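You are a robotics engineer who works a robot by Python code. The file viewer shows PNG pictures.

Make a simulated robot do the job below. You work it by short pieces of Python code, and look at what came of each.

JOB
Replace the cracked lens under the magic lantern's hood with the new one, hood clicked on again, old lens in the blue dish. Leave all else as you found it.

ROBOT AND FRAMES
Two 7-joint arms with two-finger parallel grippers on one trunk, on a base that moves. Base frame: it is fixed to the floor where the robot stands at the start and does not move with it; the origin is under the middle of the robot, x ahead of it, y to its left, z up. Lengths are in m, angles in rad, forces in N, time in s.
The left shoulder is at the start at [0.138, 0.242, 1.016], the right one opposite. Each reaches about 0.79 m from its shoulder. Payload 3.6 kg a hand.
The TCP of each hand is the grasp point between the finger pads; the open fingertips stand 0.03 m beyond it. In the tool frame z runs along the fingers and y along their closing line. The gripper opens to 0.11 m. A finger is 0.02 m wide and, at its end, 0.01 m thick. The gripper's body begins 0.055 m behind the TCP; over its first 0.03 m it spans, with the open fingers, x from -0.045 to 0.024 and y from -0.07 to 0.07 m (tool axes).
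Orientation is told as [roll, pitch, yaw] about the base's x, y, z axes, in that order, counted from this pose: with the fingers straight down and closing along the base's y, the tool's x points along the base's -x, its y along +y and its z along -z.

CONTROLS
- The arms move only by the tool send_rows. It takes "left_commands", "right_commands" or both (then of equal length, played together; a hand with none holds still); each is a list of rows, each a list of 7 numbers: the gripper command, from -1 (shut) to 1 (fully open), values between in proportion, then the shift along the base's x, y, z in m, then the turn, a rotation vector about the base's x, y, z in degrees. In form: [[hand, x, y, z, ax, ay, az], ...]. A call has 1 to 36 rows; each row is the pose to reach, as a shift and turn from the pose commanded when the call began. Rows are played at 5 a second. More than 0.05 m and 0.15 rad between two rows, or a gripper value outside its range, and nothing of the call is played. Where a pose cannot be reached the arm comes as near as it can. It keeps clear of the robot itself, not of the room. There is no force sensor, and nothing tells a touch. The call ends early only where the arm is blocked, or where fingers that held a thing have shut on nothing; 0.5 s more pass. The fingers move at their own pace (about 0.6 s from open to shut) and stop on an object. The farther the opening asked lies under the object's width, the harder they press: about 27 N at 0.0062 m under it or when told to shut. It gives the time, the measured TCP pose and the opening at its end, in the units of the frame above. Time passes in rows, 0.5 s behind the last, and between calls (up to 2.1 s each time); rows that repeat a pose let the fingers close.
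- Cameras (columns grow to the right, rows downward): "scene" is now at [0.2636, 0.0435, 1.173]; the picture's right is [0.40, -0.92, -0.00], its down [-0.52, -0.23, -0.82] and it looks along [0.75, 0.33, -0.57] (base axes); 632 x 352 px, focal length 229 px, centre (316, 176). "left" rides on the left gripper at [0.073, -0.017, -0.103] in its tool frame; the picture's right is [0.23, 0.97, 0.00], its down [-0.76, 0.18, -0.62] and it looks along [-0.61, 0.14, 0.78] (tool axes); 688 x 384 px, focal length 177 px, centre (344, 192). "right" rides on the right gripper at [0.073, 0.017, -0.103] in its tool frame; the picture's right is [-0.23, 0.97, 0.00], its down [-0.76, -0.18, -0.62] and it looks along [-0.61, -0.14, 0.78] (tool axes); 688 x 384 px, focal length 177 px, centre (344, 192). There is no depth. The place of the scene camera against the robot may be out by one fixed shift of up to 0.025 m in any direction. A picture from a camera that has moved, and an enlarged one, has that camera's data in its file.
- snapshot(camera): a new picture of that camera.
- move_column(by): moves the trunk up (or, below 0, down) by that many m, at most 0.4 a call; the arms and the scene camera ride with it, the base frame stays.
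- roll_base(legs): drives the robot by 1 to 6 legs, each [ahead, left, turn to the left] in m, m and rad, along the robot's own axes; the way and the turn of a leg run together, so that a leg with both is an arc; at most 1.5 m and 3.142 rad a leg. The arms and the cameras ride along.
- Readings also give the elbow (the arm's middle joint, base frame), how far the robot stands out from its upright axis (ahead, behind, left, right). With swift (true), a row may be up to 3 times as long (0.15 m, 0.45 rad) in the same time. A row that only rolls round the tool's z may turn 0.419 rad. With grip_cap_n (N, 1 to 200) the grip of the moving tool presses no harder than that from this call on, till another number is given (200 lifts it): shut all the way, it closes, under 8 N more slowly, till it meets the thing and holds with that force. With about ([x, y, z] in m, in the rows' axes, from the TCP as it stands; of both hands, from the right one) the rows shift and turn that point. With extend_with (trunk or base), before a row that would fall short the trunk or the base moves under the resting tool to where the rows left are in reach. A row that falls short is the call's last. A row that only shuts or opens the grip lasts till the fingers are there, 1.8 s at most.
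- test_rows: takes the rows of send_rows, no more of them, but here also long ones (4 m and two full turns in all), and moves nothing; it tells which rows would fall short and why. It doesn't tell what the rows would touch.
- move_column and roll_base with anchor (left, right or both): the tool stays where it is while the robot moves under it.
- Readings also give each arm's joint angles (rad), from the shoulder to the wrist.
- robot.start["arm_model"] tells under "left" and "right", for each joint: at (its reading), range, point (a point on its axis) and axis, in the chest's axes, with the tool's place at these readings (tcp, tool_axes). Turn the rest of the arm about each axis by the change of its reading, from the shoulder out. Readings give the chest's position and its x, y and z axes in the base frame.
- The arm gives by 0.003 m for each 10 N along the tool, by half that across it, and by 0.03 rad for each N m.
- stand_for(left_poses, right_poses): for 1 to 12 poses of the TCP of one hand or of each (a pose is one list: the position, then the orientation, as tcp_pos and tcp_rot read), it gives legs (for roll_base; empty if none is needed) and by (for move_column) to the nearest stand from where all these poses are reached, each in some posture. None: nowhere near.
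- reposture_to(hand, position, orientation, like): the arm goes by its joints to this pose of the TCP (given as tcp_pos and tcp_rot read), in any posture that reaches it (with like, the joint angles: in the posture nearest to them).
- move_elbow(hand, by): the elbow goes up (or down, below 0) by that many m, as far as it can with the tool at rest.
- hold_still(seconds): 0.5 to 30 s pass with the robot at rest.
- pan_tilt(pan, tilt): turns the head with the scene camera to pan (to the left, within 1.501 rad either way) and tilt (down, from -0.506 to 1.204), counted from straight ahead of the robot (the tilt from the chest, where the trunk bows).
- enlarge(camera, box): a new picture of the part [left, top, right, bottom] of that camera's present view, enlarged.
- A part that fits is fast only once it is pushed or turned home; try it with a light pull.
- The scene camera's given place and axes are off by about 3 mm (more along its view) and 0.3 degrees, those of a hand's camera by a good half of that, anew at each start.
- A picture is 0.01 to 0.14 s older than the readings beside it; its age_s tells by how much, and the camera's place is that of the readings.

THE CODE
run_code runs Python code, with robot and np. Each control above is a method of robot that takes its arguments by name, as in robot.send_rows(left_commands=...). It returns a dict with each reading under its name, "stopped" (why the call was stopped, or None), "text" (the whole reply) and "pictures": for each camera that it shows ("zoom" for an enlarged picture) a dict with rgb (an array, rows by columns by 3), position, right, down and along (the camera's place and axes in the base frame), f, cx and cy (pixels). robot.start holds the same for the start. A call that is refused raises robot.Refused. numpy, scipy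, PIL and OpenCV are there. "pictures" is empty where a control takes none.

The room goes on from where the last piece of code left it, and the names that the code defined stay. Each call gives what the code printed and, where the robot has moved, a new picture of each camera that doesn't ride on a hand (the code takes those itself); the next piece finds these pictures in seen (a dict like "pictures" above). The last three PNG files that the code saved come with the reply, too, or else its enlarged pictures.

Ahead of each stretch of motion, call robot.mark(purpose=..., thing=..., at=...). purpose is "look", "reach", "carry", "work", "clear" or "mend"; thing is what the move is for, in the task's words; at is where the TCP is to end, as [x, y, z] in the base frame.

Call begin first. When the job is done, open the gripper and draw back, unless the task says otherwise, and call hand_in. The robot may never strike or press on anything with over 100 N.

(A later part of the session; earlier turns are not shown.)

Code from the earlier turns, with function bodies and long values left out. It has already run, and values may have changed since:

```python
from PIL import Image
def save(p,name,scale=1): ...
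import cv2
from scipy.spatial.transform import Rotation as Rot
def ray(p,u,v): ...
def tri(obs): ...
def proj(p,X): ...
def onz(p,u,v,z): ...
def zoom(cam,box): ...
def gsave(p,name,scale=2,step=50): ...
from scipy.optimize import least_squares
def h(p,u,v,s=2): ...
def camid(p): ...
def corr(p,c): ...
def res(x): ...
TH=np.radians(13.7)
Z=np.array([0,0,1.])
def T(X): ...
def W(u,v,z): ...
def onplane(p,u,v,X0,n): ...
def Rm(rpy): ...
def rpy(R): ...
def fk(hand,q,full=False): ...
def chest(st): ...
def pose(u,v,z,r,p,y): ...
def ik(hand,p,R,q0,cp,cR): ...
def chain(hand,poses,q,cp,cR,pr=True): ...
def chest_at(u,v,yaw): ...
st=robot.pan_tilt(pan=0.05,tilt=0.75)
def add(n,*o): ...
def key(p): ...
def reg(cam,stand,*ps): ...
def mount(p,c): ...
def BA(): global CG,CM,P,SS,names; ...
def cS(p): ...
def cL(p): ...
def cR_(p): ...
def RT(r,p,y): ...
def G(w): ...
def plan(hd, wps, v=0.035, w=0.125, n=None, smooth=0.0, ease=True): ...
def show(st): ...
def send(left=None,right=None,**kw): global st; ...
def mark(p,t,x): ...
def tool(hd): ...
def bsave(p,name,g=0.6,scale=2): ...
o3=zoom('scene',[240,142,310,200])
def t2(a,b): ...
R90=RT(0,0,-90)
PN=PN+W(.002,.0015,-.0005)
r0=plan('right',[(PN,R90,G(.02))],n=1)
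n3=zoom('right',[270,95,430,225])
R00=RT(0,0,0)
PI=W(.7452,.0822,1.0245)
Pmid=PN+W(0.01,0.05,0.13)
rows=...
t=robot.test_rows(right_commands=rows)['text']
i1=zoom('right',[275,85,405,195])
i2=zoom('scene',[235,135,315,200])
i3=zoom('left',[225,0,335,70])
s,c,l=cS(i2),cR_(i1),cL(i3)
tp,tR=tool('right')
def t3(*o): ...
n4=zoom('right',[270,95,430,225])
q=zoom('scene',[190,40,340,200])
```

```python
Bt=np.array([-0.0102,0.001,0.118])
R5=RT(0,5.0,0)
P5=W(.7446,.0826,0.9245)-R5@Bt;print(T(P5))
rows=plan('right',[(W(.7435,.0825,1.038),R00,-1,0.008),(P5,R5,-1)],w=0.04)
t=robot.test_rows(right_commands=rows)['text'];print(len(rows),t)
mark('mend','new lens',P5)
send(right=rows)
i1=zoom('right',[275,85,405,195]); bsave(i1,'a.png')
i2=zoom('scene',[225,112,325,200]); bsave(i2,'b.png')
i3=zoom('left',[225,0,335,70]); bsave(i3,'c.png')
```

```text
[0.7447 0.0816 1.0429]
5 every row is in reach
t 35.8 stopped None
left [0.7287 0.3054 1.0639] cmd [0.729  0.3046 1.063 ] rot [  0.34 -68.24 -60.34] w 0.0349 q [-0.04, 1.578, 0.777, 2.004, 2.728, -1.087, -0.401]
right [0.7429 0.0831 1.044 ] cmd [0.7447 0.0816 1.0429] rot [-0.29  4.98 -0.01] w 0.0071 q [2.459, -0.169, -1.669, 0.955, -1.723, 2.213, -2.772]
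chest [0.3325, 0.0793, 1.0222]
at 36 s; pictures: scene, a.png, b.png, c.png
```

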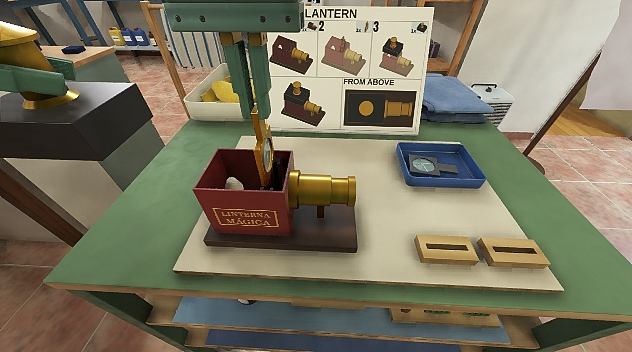

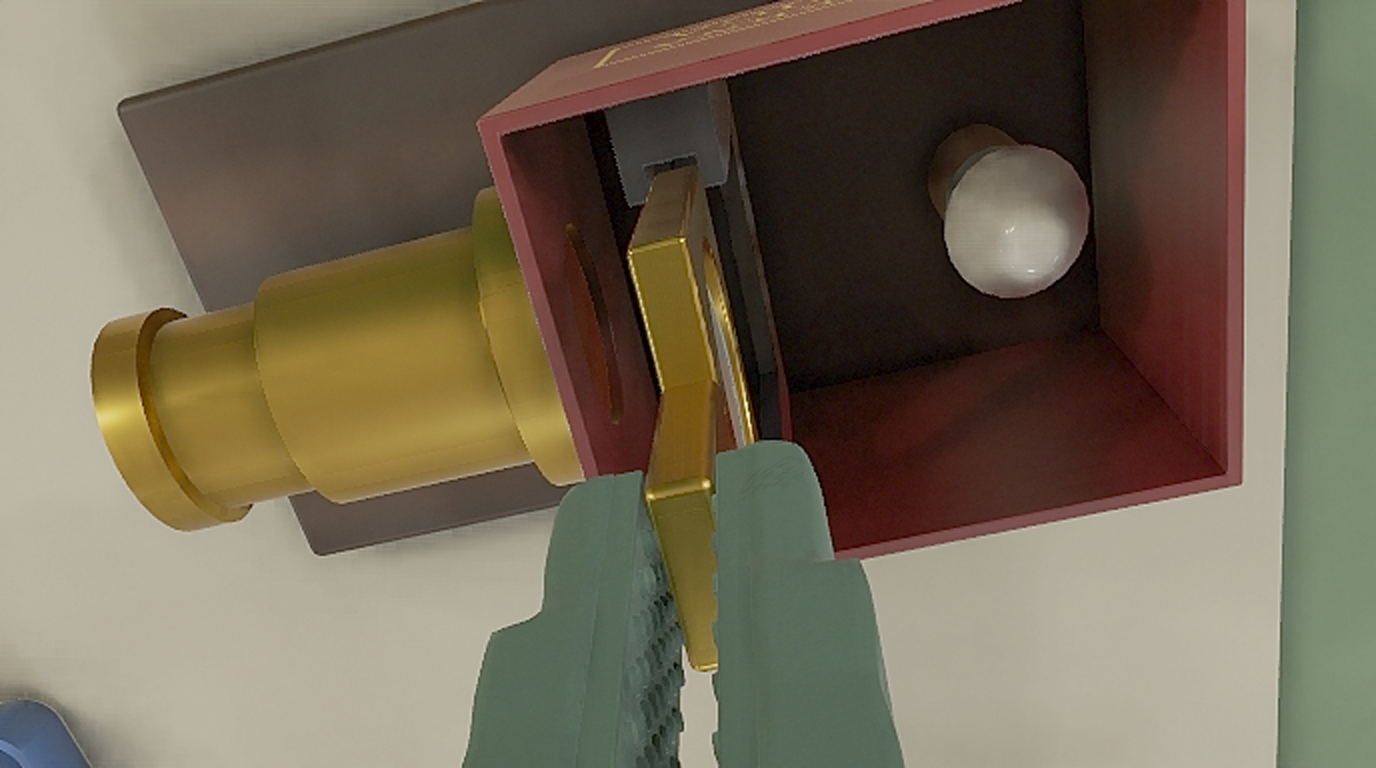

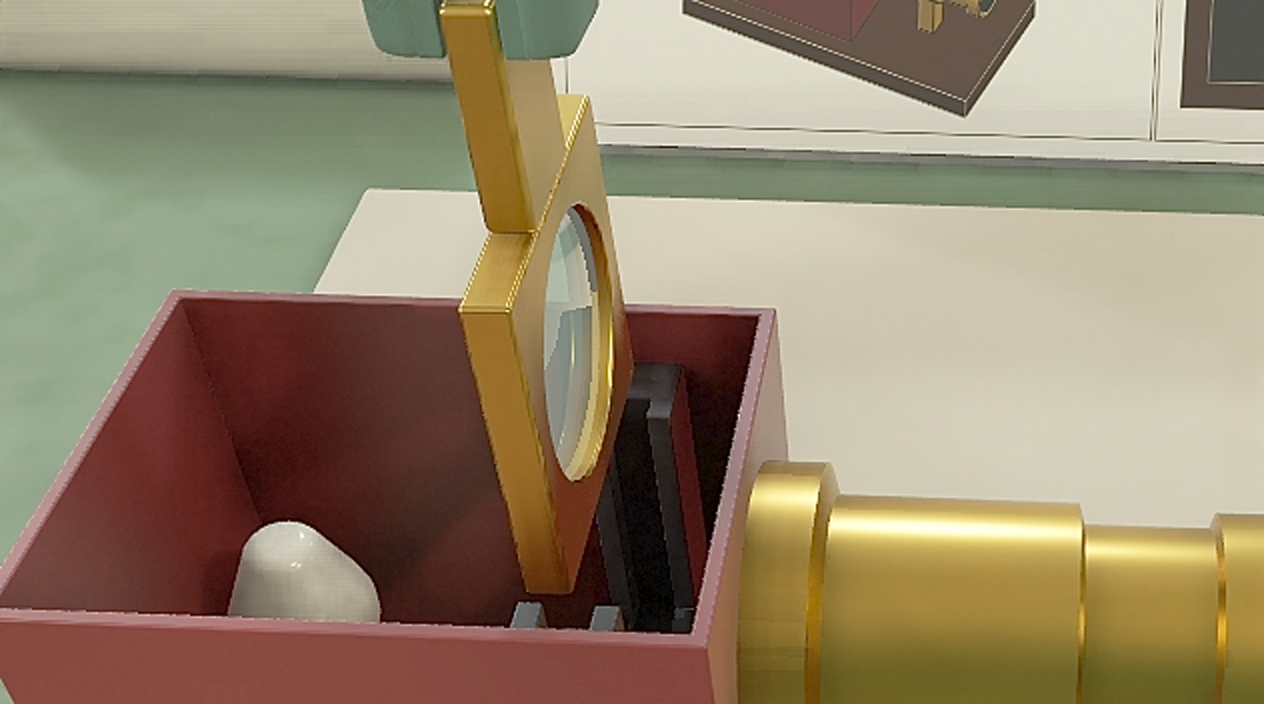

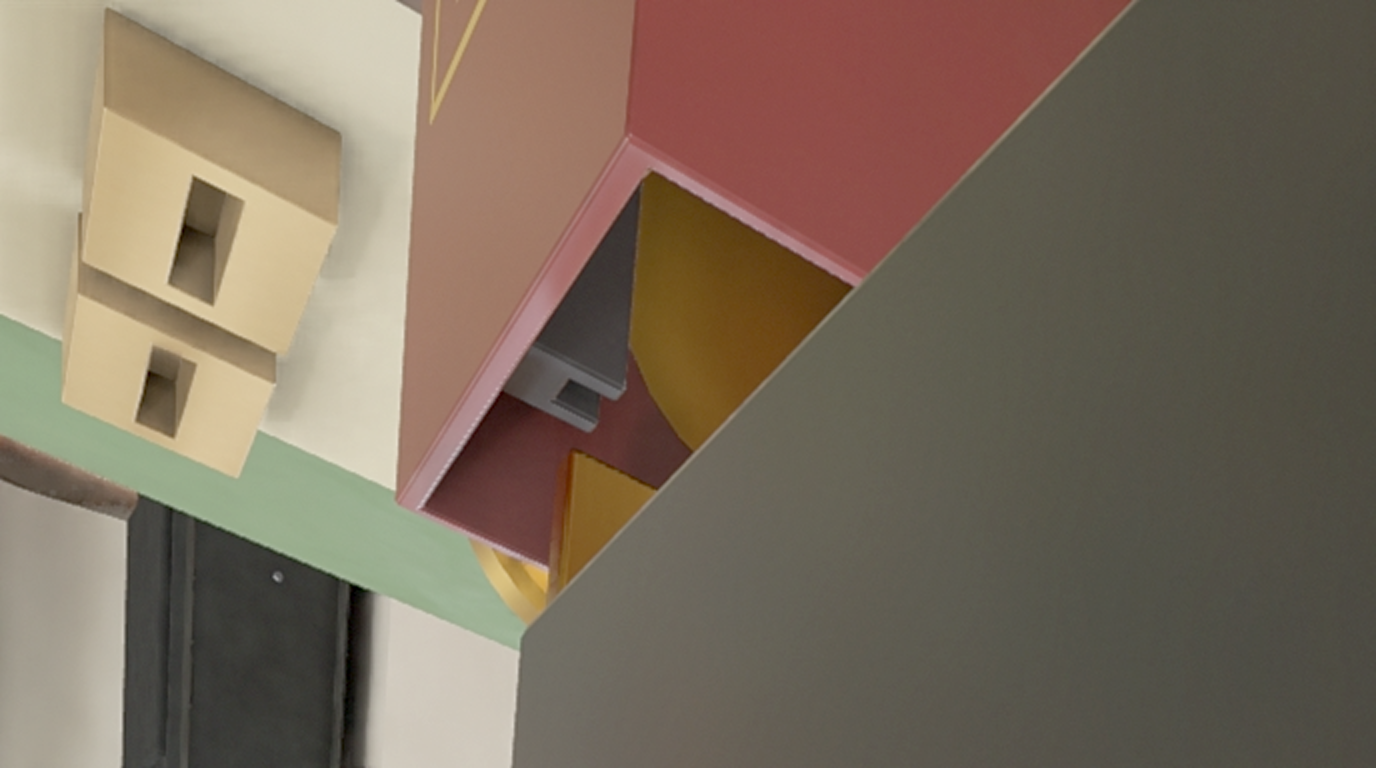

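```python
s,c,l=cS(i2),cR_(i1),cL(i3);tp,tR=tool('right')
cams=[s,c,l]
# lantern frame: centre of rim; lens frame: centre of frame top
lant=[((-.045,-.06,0),[(0,707,647),(1,477,122),(2,397,500)]),
((.045,-.06,0),[(0,776,309)]),
((.045,.06,0),[(0,173,290),(1,1242,486)]),
((-.045,.06,0),[(2,626,133)]),
((-.0255,-.041,-.0124),[(0,620,606),(1,628,208),(2,594,432)]),
((-.0255,-.023,-.0124),[(0,519,602),(1,727,182),(2,627,389)]),
((-.0255,-.0368,-.0124),[(0,596,605)]),
((-.0255,-.0272,-.0124),[(0,542,603)]),
((-.0308,-.0368,-.0124),[(1,643,166)]),
((-.0308,-.0272,-.0124),[(1,697,153)]),
((.0255,-.041,-.0124),[(0,670,418)]),
]
lens=[((-.03,.004,0),[(0,458,310),(1,687,234)]),((-.03,-.004,0),[(0,513,312),(1,627,248)]),
((.03,-.004,0),[(0,590,95)]),
((-.03,-.004,-1),[(0,572,593),(1,656,172)]),((-.03,.004,-1),[(0,525,592),(1,700,162),(2,574,449)]),
((-.012,.004,.038),[(0,440,9),(1,711,482)]),((-.012,-.004,.038),[(0,495,11),(1,645,496)]),((.012,-.004,.038),[(1,693,672)]),
((-.012,.004,0),[(0,487,233),(1,717,377)]),((-.012,-.004,0),[(0,536,233),(1,662,390)])]
def fitlens(cams,lant,lens):
    def res(x):
        Lp=W(*x[:3]);LR=Rot.from_euler('z',TH+x[3]).as_matrix()
        Np=Lp+LR@x[4:7];NR=LR@Rot.from_rotvec(x[7:10]).as_matrix();H=x[10]
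        cs=[corr(p,x[11+6*i:17+6*i]) for i,p in enumerate(cams)];r=[]
        for X,ob in lant:
            for i,u,v in ob: r+=list(proj(cs[i],Lp+LR@X)*2-[u+.5,v+.5])
        for X,ob in lens:
            X=np.array(X);X[2]=-H if X[2]==-1 else X[2]
            for i,u,v in ob: r+=list(proj(cs[i],Np+NR@X)*2-[u+.5,v+.5])
        r=list(np.array(r)/1.5)
        for i in range(len(cams)): r+=list(x[11+6*i:14+6*i]/0.001)+list(x[14+6*i:17+6*i]/0.002)
        return np.array(r)
    f=least_squares(res,np.r_[.743,.114,.93,0,0,-.032,.055,0,0,0,.06,np.zeros(6*len(cams))],x_scale=0.001)
    x=f.x;print('lantern',x[:3],np.degrees(x[3]),'lens top',x[4:7],'rot',np.degrees(x[7:10]),'H',x[10],'bottom',x[4:7]+Rot.from_rotvec(x[7:10]).apply([0,0,-x[10]]));print(f.fun.round(1))
    return x
x=fitlens(cams,lant,lens)
```

```text
lantern [0.7438 0.1135 0.9291] 0.09010842498397936 lens top [-0.0007 -0.0302  0.0551] rot [-0.0984 -0.2155  0.1692] H 0.05935208196624234 bottom [-0.0004 -0.0303 -0.0043]
[ 0.4 -1.3  0.2 -0.3  1.2  3.5 -0.1 -1.1 -0.1 -0.8 -0.2 -1.3  1.2  0.2  1.1  0.6  0.2 -1.9 -1.7 -1.4 -0.4  0.8  0.5 -0.9 -0.3 -2.   1.   0.7  0.3
  0.7  0.4  1.   0.1  0.7 -0.1 -0.8 -0.2 -1.7 -0.2  1.6 -0.7 -2.  -0.5  2.2  0.6  0.2 -0.6  0.2 -0.9  1.5 -0.7 -0.2  0.6  0.4 -0.7 -0.4 -1.3 -0.1
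  1.  -2.   0.1 -0.6 -2.1 -1.2  0.4  3.8 -0.4  2.3  1.2 -1.8  1.5  3.2 -0.3 -1.7 -0.7 -0.9  0.3 -1.  -0.4 -0.1  0.7  0.1  1.1  0.4 -0.3  1.   0.1
  0.8 -1.4 -0.3  1.4 -0.8]
at 36 s; pictures: none, as the robot has not moved
```

```python
ref=T(tool('right')[0])+[.0005,-.0017,0];print('want',ref)
P6=P5+W(.0005,-.0017,-.0055)
mark('carry','new lens',P6)
send(right=plan('right',[(P6,R5,-1)],n=2))
i1=zoom('right',[300,95,380,150]); bsave(i1,'a.png')
i2=zoom('scene',[225,112,325,200]); bsave(i2,'b.png')
i3=zoom('left',[225,0,335,70]); bsave(i3,'c.png')
```

```text
want [0.7434 0.0814 1.044 ]
t 36.7 stopped None
left [0.7287 0.3054 1.0638] cmd [0.729  0.3046 1.063 ] rot [  0.34 -68.24 -60.34] w 0.0349 q [-0.04, 1.576, 0.777, 2.004, 2.728, -1.086, -0.401]
right [0.7442 0.0801 1.0376] cmd [0.7452 0.0799 1.0374] rot [-0.29  4.98 -0.12] w 0.0071 q [2.447, -0.155, -1.667, 0.979, -1.724, 2.196, -2.752]
chest [0.3325, 0.0792, 1.0222]
at 37 s; pictures: scene, a.png, b.png, c.png
```

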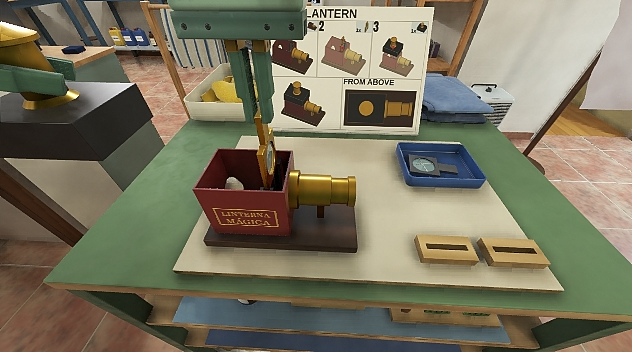

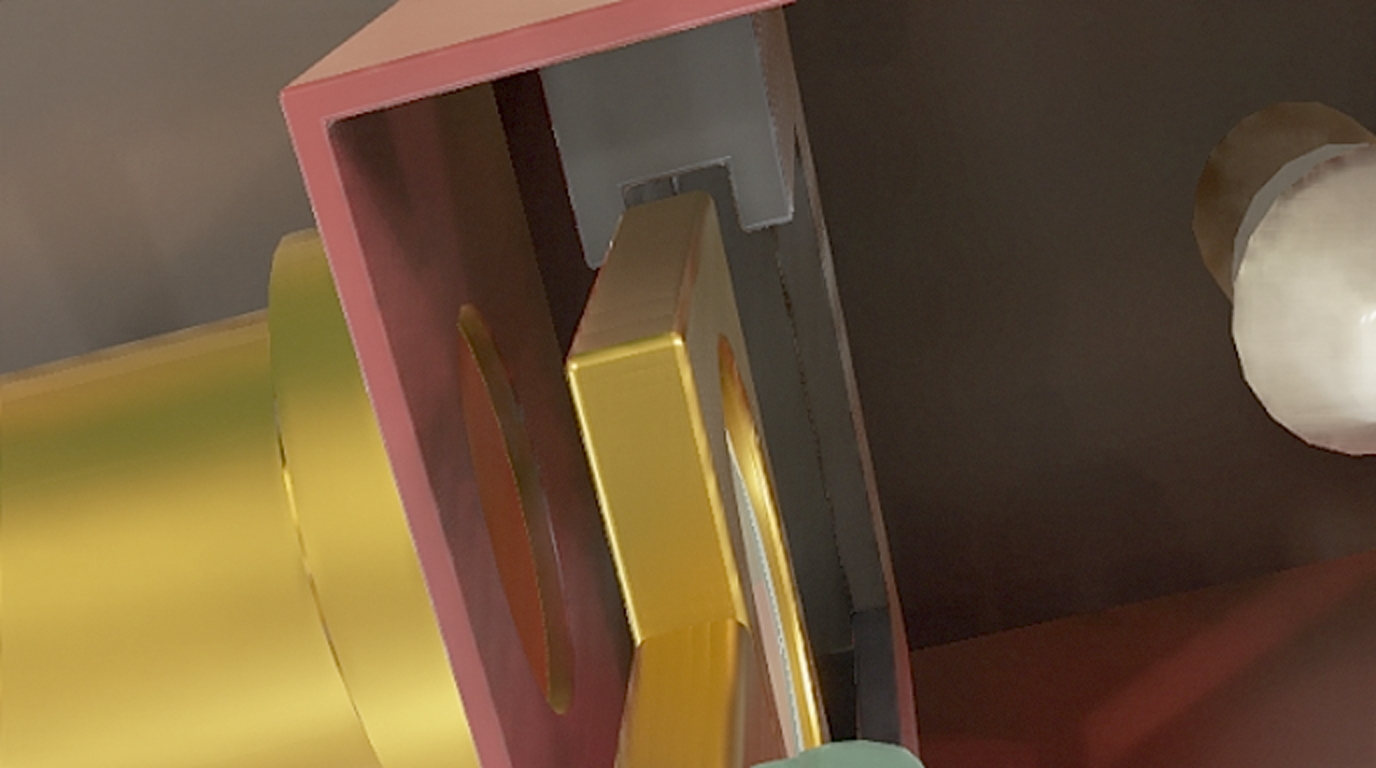

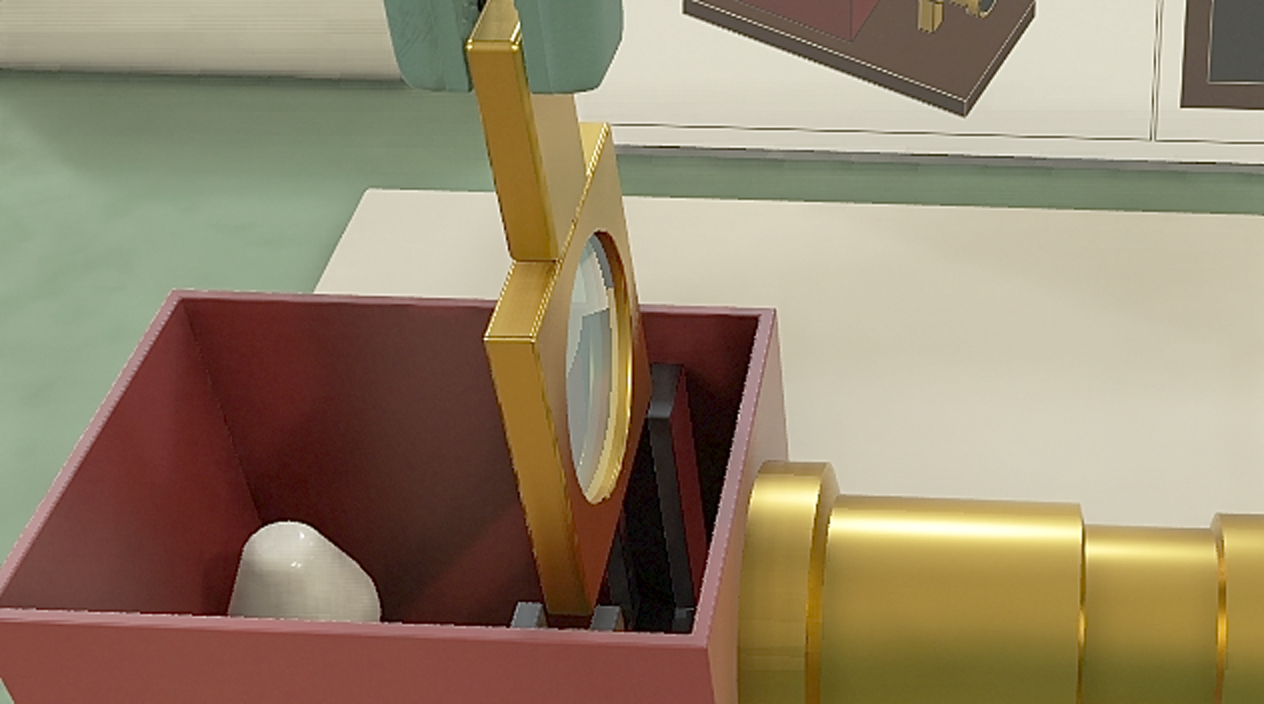

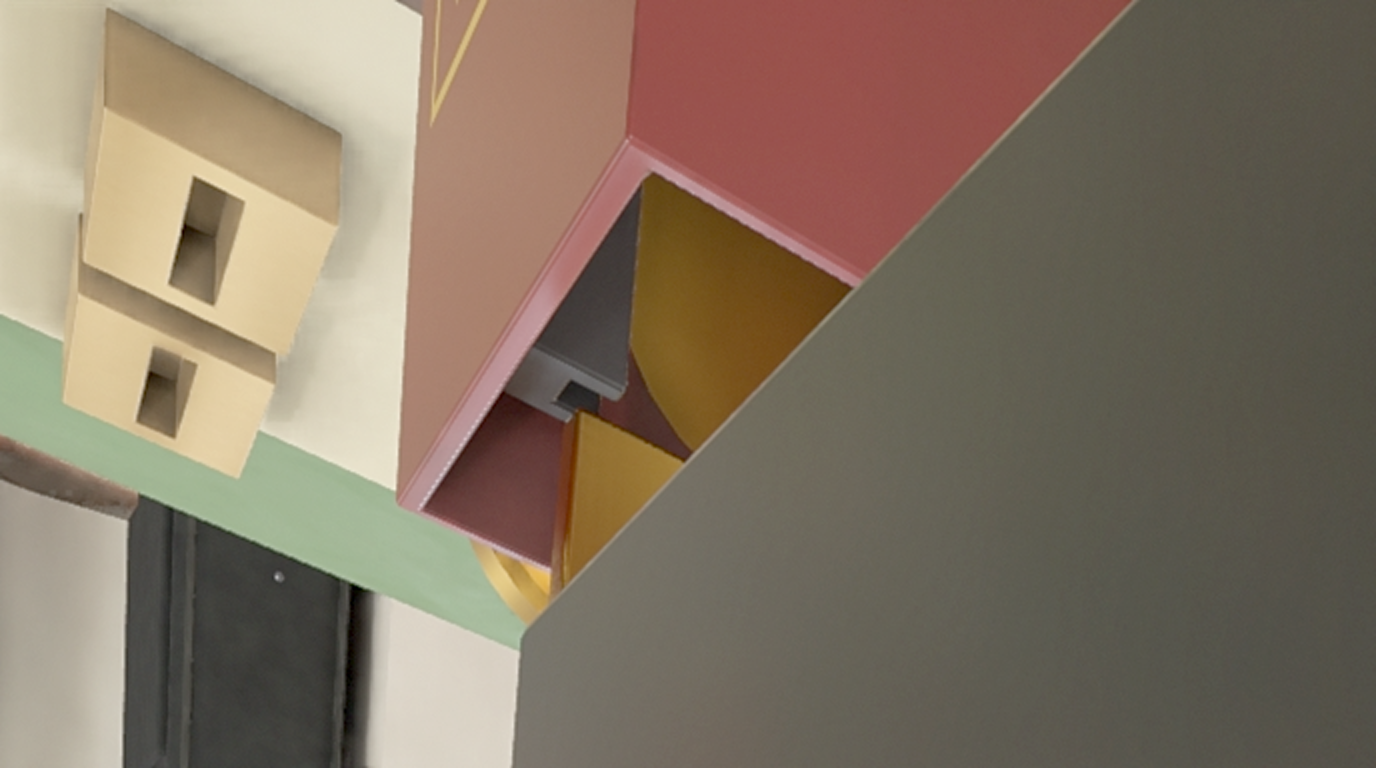

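```python
P6=P6+W(-.0008,.0008,-.0005)
send(right=plan('right',[(P6,R5,-1)],n=1))
i1=zoom('right',[300,95,380,150]); bsave(i1,'a.png')
i2=zoom('scene',[245,150,305,198]); bsave(i2,'b.png')
```

```text
t 37.2 stopped None
left [0.7288 0.3054 1.0638] cmd [0.729  0.3046 1.063 ] rot [  0.34 -68.24 -60.34] w 0.0349 q [-0.04, 1.576, 0.777, 2.004, 2.728, -1.086, -0.401]
right [0.7423 0.081  1.037 ] cmd [0.7444 0.0807 1.0369] rot [-0.29  4.98 -0.01] w 0.0071 q [2.447, -0.157, -1.663, 0.981, -1.724, 2.194, -2.747]
chest [0.3324, 0.0792, 1.0222]
at 37 s; pictures: scene, a.png, b.png
```

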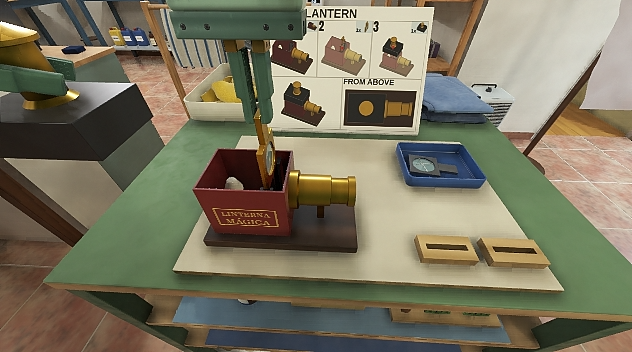

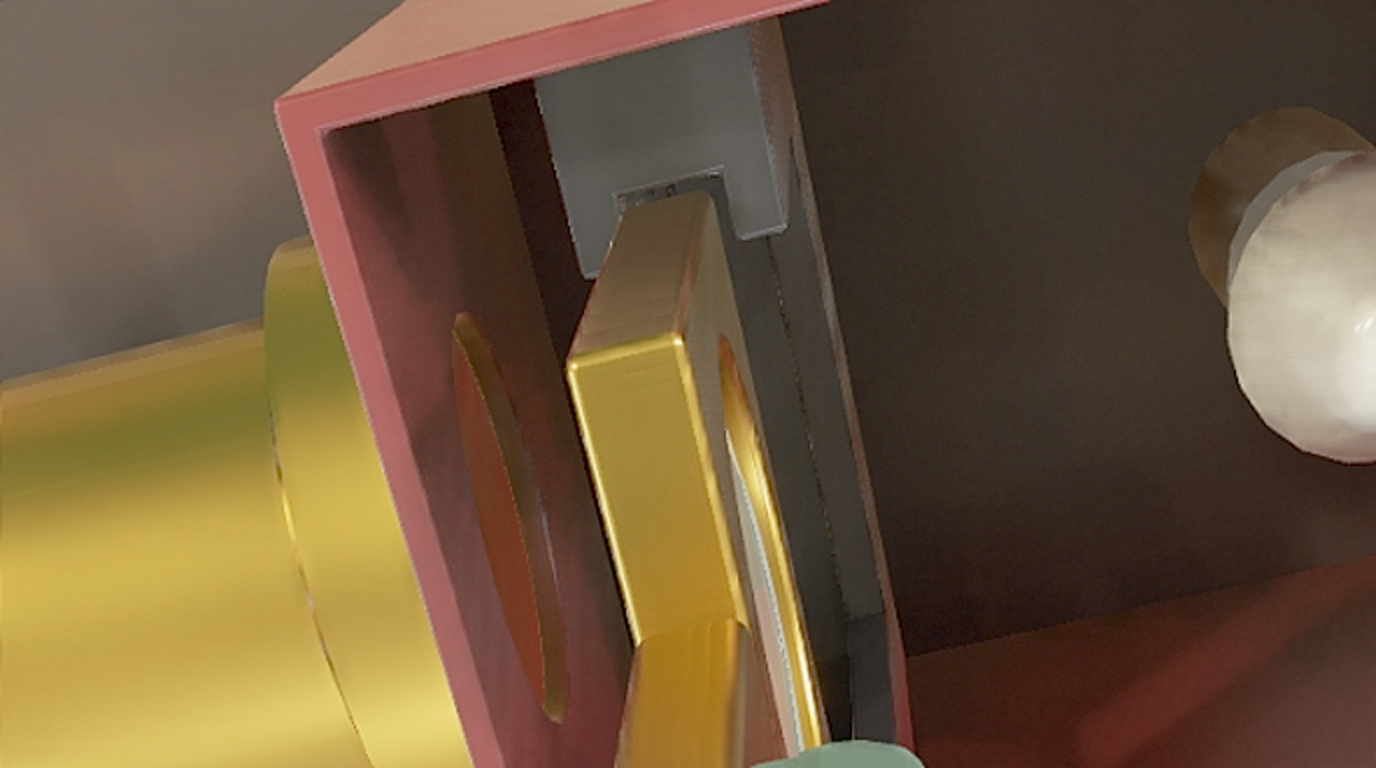

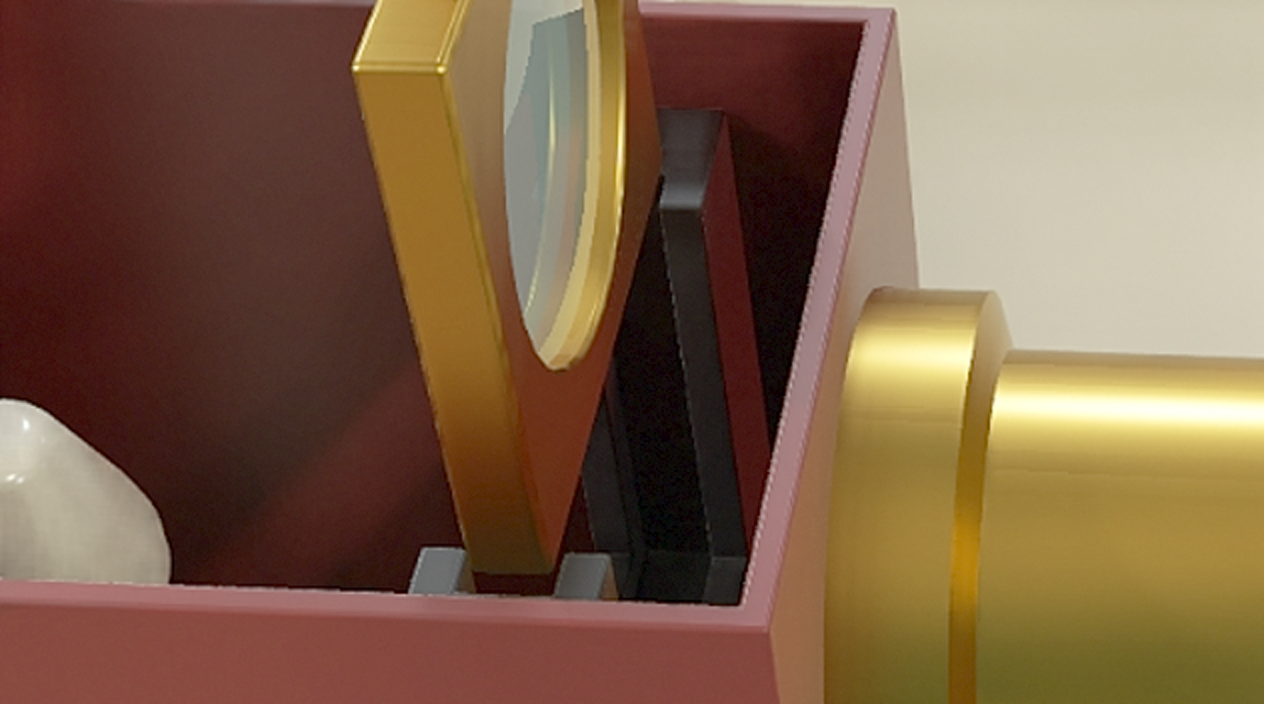

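```python
P7=P6+W(-.0002,.0002,-.010)
mark('work','new lens',P7)
send(right=plan('right',[(P6+W(-.0002,.0002,-.001),R5,-1),(P7,R5,-1)],n=4))
i1=zoom('right',[275,85,405,195]); bsave(i1,'a.png')
i2=zoom('scene',[225,112,325,200]); bsave(i2,'b.png')
```

```text
t 38.3 stopped None
left [0.7288 0.3054 1.0638] cmd [0.729  0.3046 1.063 ] rot [  0.46 -68.18 -60.17] w 0.0349 q [-0.04, 1.576, 0.777, 2.004, 2.728, -1.086, -0.401]
right [0.7434 0.0818 1.0273] cmd [0.7442 0.0809 1.0269] rot [-0.29  4.98 -0.01] w 0.0071 q [2.426, -0.148, -1.658, 1.011, -1.728, 2.168, -2.716]
chest [0.3324, 0.0792, 1.0222]
at 38 s; pictures: scene, a.png, b.png
```

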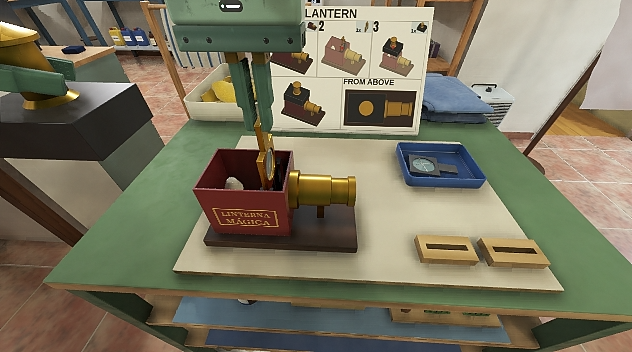

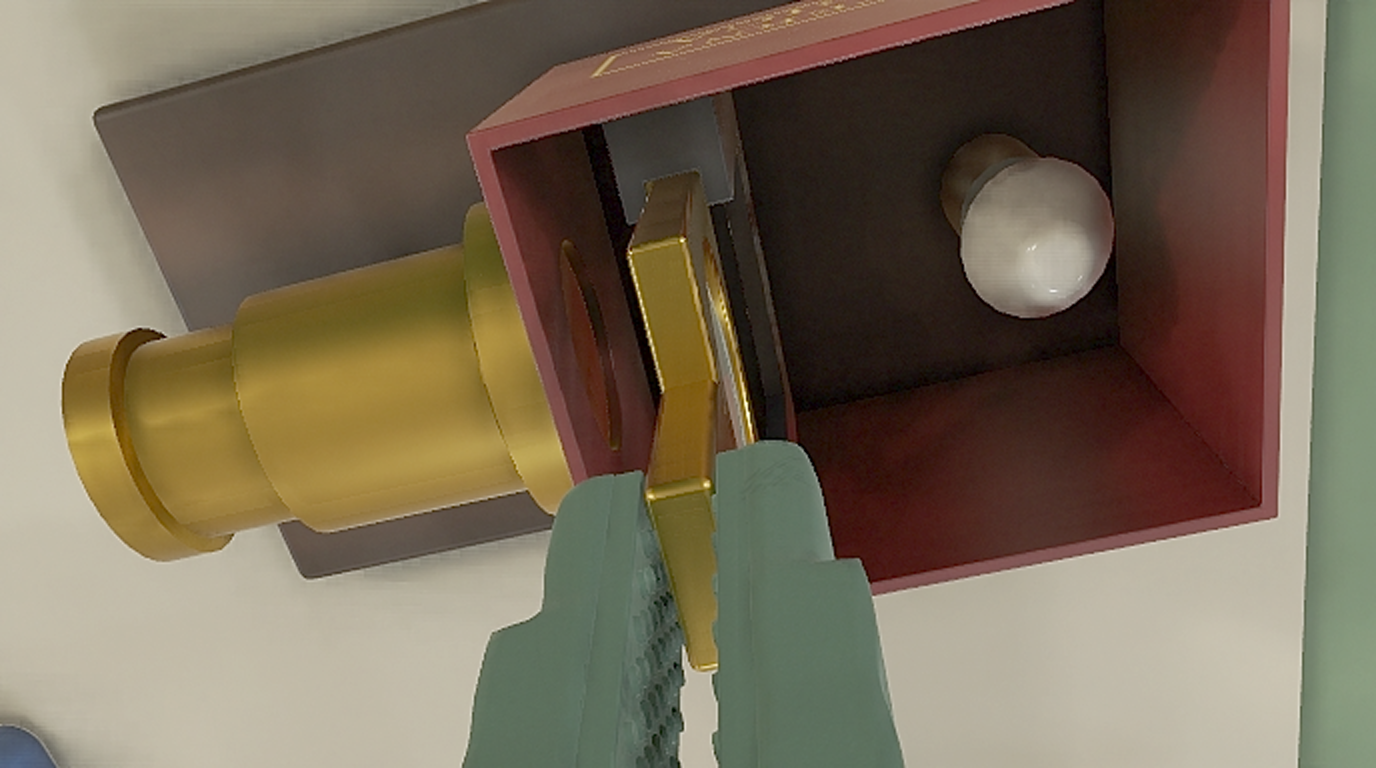

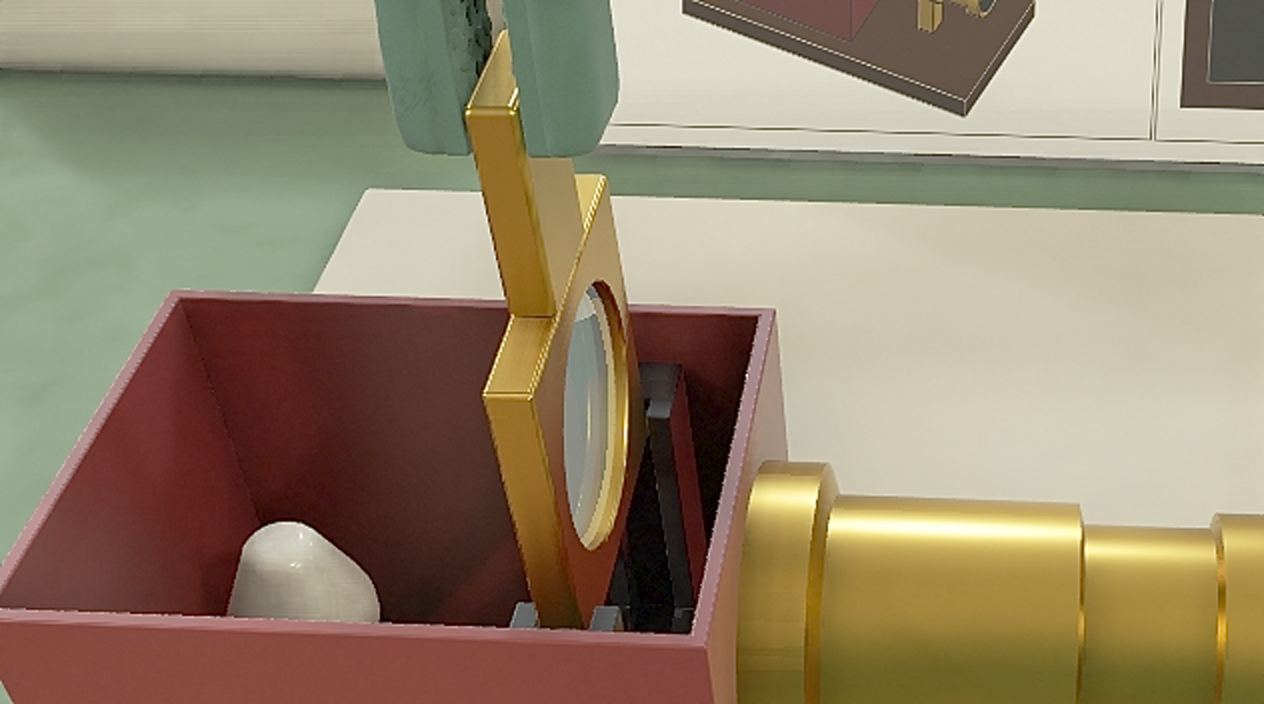

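```python
P8=P7.copy();P8[2]=0.9745
mark('work','new lens',P8)
send(right=plan('right',[(P8,R5,-1,0.008)]))
i1=zoom('right',[275,85,405,195]); bsave(i1,'a.png')
i5=zoom('scene',[240,142,310,200]); bsave({'rgb':np.vstack([o3['rgb'],i5['rgb']])},'b.png',scale=1.6)
```

```text
t 40.0 stopped None
left [0.7284 0.305  1.0643] cmd [0.729  0.3046 1.063 ] rot [  0.46 -68.12 -60.45] w 0.0349 q [-0.037, 1.576, 0.778, 2.004, 2.728, -1.089, -0.398]
right [0.7442 0.0811 0.9791] cmd [0.7442 0.0809 0.9745] rot [0.06 4.87 0.05] w 0.0071 q [2.307, -0.105, -1.621, 1.136, -1.789, 2.07, -2.585]
chest [0.3329, 0.079, 1.0209]
at 40 s; pictures: scene, a.png, b.png
```

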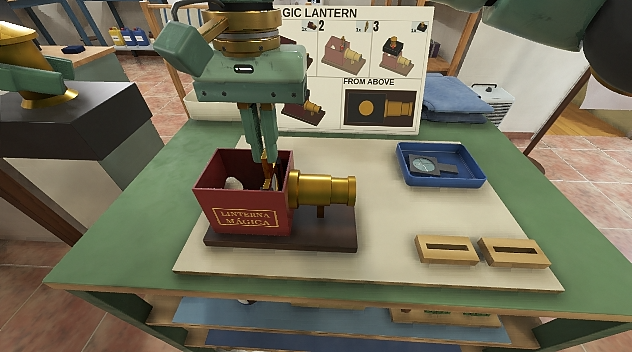

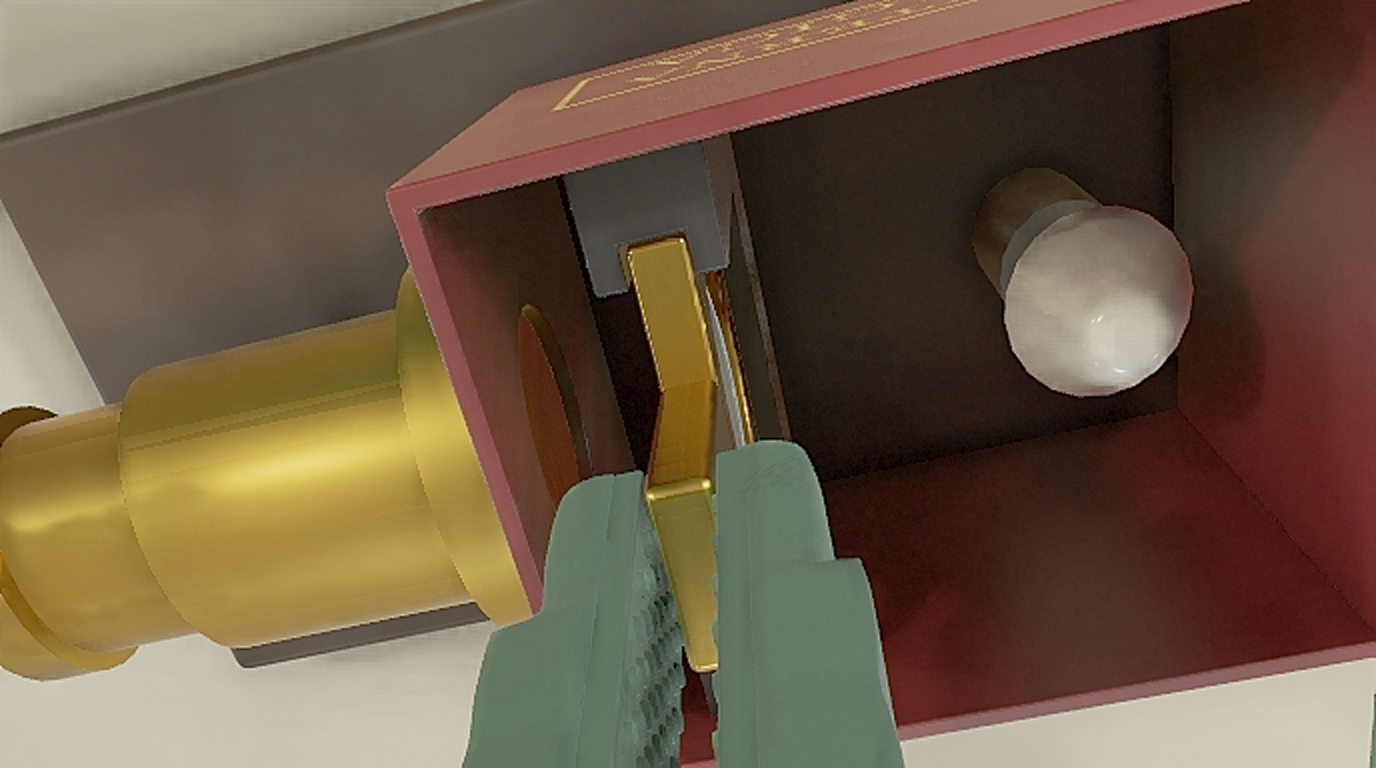

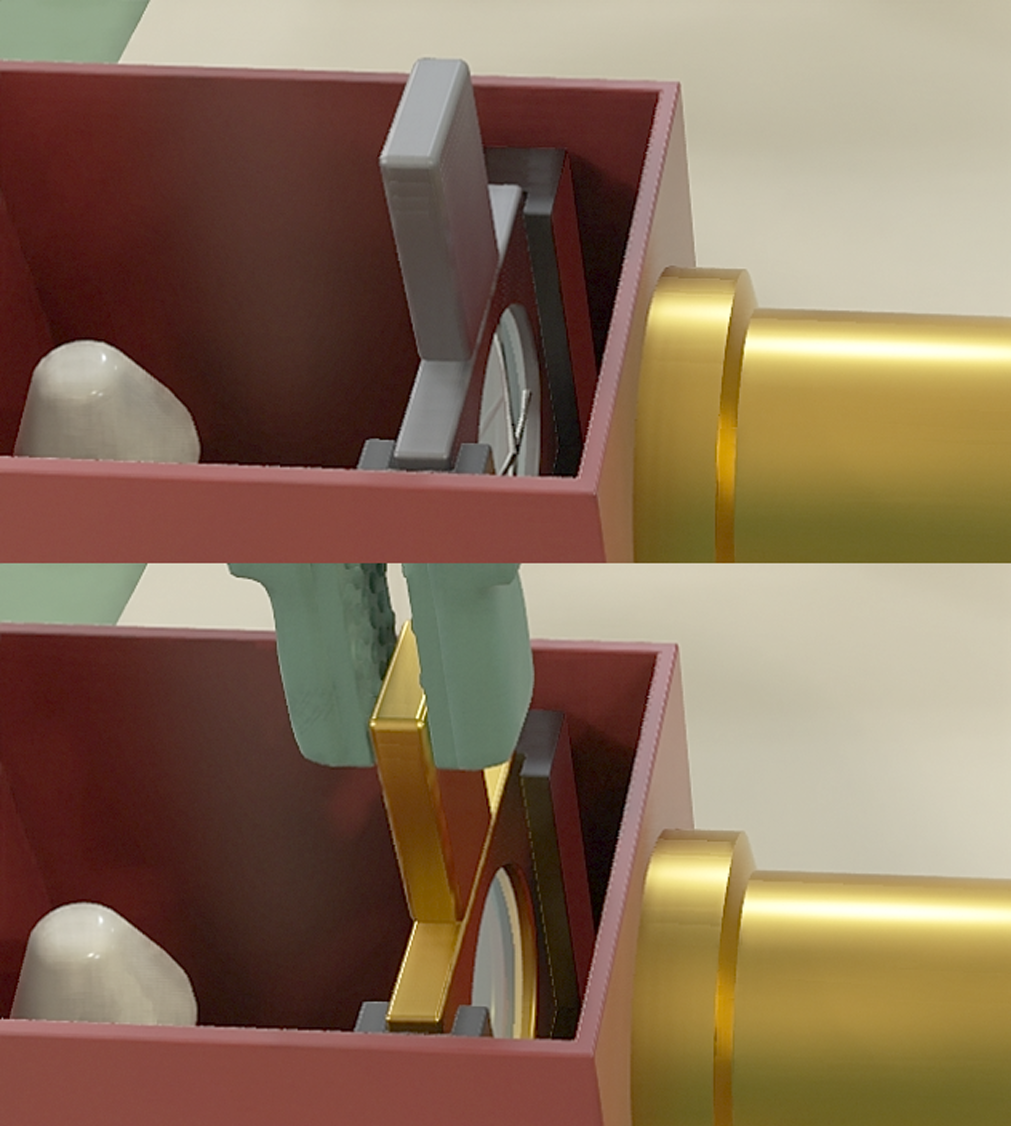

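```python
P9=P8.copy();P9[2]=0.980
mark('work','new lens',P9)
send(right=plan('right',[(P9,R5,-1)],n=2))
i6=zoom('scene',[240,142,310,200]); bsave({'rgb':np.vstack([i5['rgb'],i6['rgb']])},'b.png',scale=1.6)
def shift(a,b,box,m=14):
    x0,y0,x1,y1=box;g=lambda p:cv2.resize(cv2.cvtColor(np.asarray(p['rgb']).astype('uint8'),cv2.COLOR_RGB2GRAY),None,fx=4,fy=4,interpolation=cv2.INTER_CUBIC)
    A,B=g(a),g(b);r=cv2.matchTemplate(B[4*(y0-m):4*(y1+m),4*(x0-m):4*(x1+m)],A[4*y0:4*y1,4*x0:4*x1],cv2.TM_CCOEFF_NORMED)
    _,v,_,l=cv2.minMaxLoc(r);return l[0]/4-m,l[1]/4-m,round(v,2)
print('lens',shift(i5,i6,(250,205,295,250)),'tube',shift(i5,i6,(390,155,490,230)),'px/mm',i6['f']/0.33/1000)
```

```text
t 40.7 stopped None
left [0.7289 0.3054 1.0637] cmd [0.729  0.3046 1.063 ] rot [  0.4  -68.18 -60.22] w 0.0349 q [-0.037, 1.576, 0.778, 2.004, 2.728, -1.089, -0.398]
right [0.7448 0.0811 0.9803] cmd [0.7442 0.0809 0.98  ] rot [-0.06  4.98 -0.06] w 0.0071 q [2.313, -0.106, -1.621, 1.133, -1.785, 2.075, -2.588]
chest [0.3332, 0.0794, 1.0206]
lens (0.0, -1.0, 0.99) tube (0.25, 0.0, 1.0) px/mm 4.21090909090909
at 41 s; pictures: scene, b.png
```

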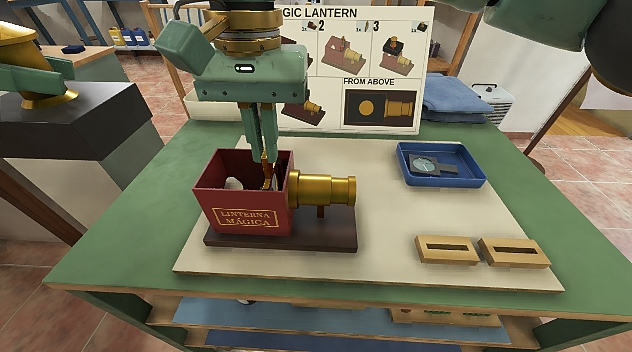

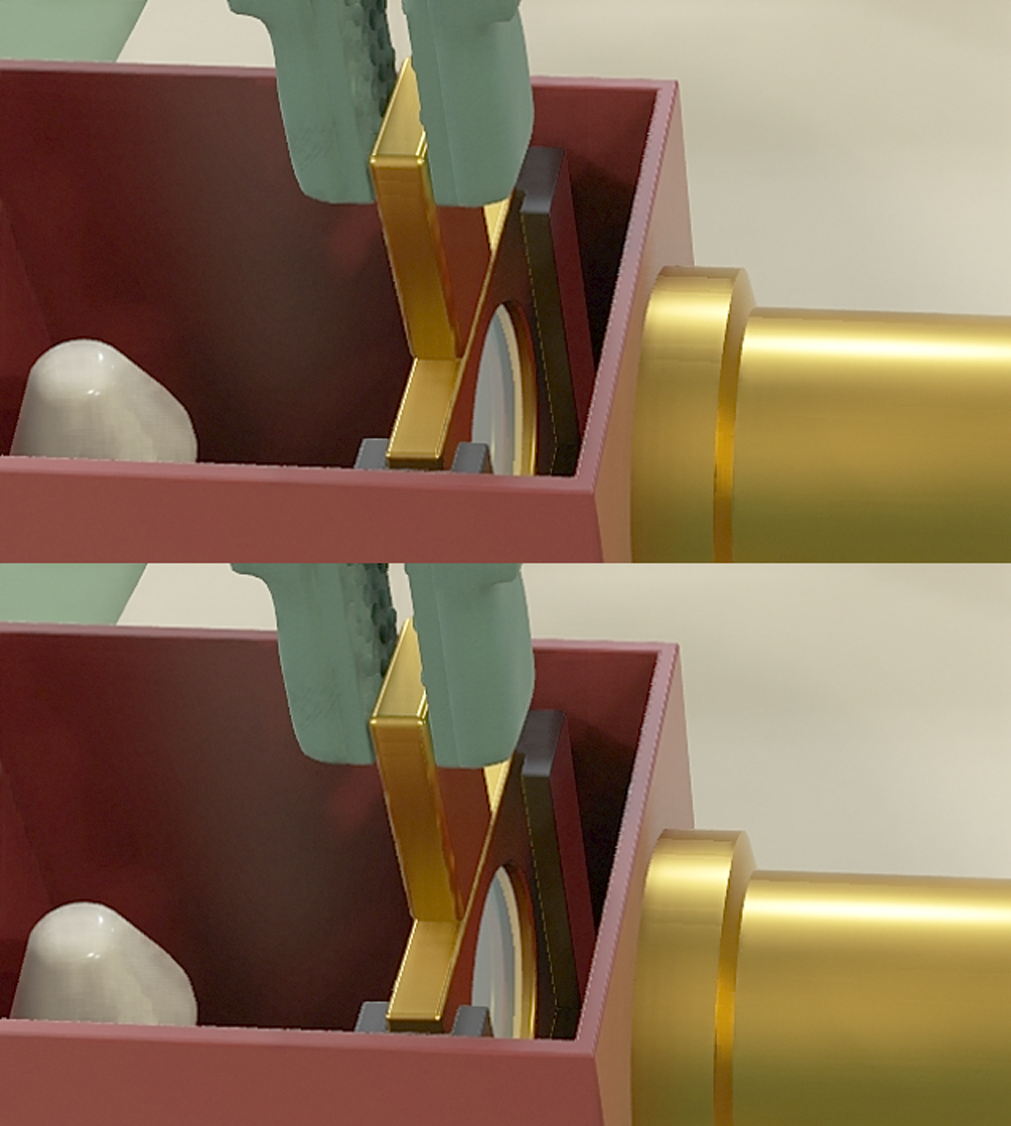

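```python
P9[2]=0.9813
send(right=plan('right',[(P9,R5,-1)],n=1))
i7=zoom('scene',[240,142,310,200])
print('lens',shift(i5,i7,(250,205,295,250)),'tube',shift(i5,i7,(390,155,490,230)))
```

```text
t 41.2 stopped None
left [0.7288 0.3053 1.0638] cmd [0.729  0.3046 1.063 ] rot [  0.4  -68.18 -60.17] w 0.0349 q [-0.037, 1.576, 0.778, 2.004, 2.728, -1.089, -0.398]
right [0.7425 0.0818 0.9819] cmd [0.7442 0.0809 0.9813] rot [-0.06  4.87 -0.06] w 0.0071 q [2.316, -0.106, -1.621, 1.131, -1.785, 2.077, -2.59]
chest [0.3332, 0.0794, 1.0207]
lens (-1.0, -5.75, 0.99) tube (0.25, 0.0, 1.0)
at 41 s; pictures: scene, 122_zoom.png
```

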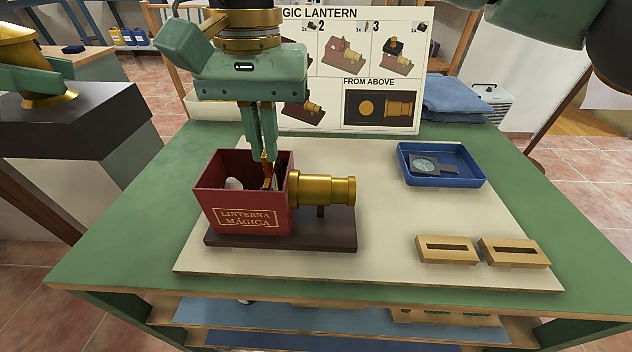

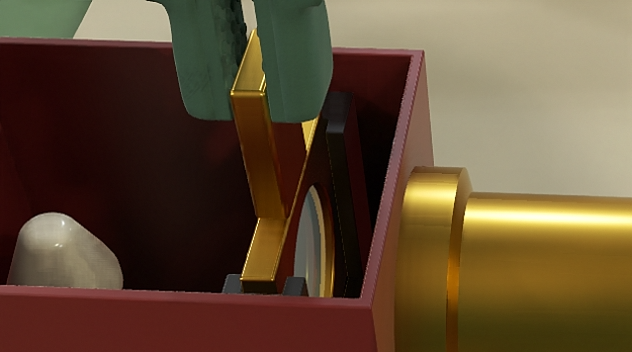

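```python
Pu=P9+W(0,-.0005,.010);Ph=Pu.copy();Ph[2]=0.9715
mark('work','new lens',Ph)
r1=plan('right',[(Pu,R5,-1)],n=2)
dz=Ph-P9
r1+=[[-1.0,float(dz[0]),float(dz[1]),float(z),0,0,0] for z in(0.005,0.0,-0.004,-0.007,dz[2])]
send(right=r1)
i8=zoom('scene',[240,142,310,200])
print('lens',shift(i5,i8,(250,205,295,250)),'tube',shift(i5,i8,(390,155,490,230)),'rim',shift(i5,i8,(340,285,390,325)))
i1=zoom('right',[275,85,405,195]); bsave(i1,'a.png');bsave(i8,'b.png')
```

```text
t 42.9 stopped None
left [0.7282 0.305  1.0639] cmd [0.729  0.3046 1.063 ] rot [  0.52 -68.18 -60.17] w 0.0349 q [-0.038, 1.576, 0.777, 2.004, 2.728, -1.087, -0.4]
right [0.7428 0.0793 0.9777] cmd [0.7442 0.0804 0.9715] rot [ 0.46  5.1  -0.12] w 0.0071 q [2.307, -0.101, -1.623, 1.14, -1.784, 2.063, -2.583]
chest [0.3324, 0.079, 1.021]
lens (4.0, 2.75, 0.98) tube (0.25, 0.25, 1.0) rim (0.75, -0.5, 0.98)
at 43 s; pictures: scene, a.png, b.png
```

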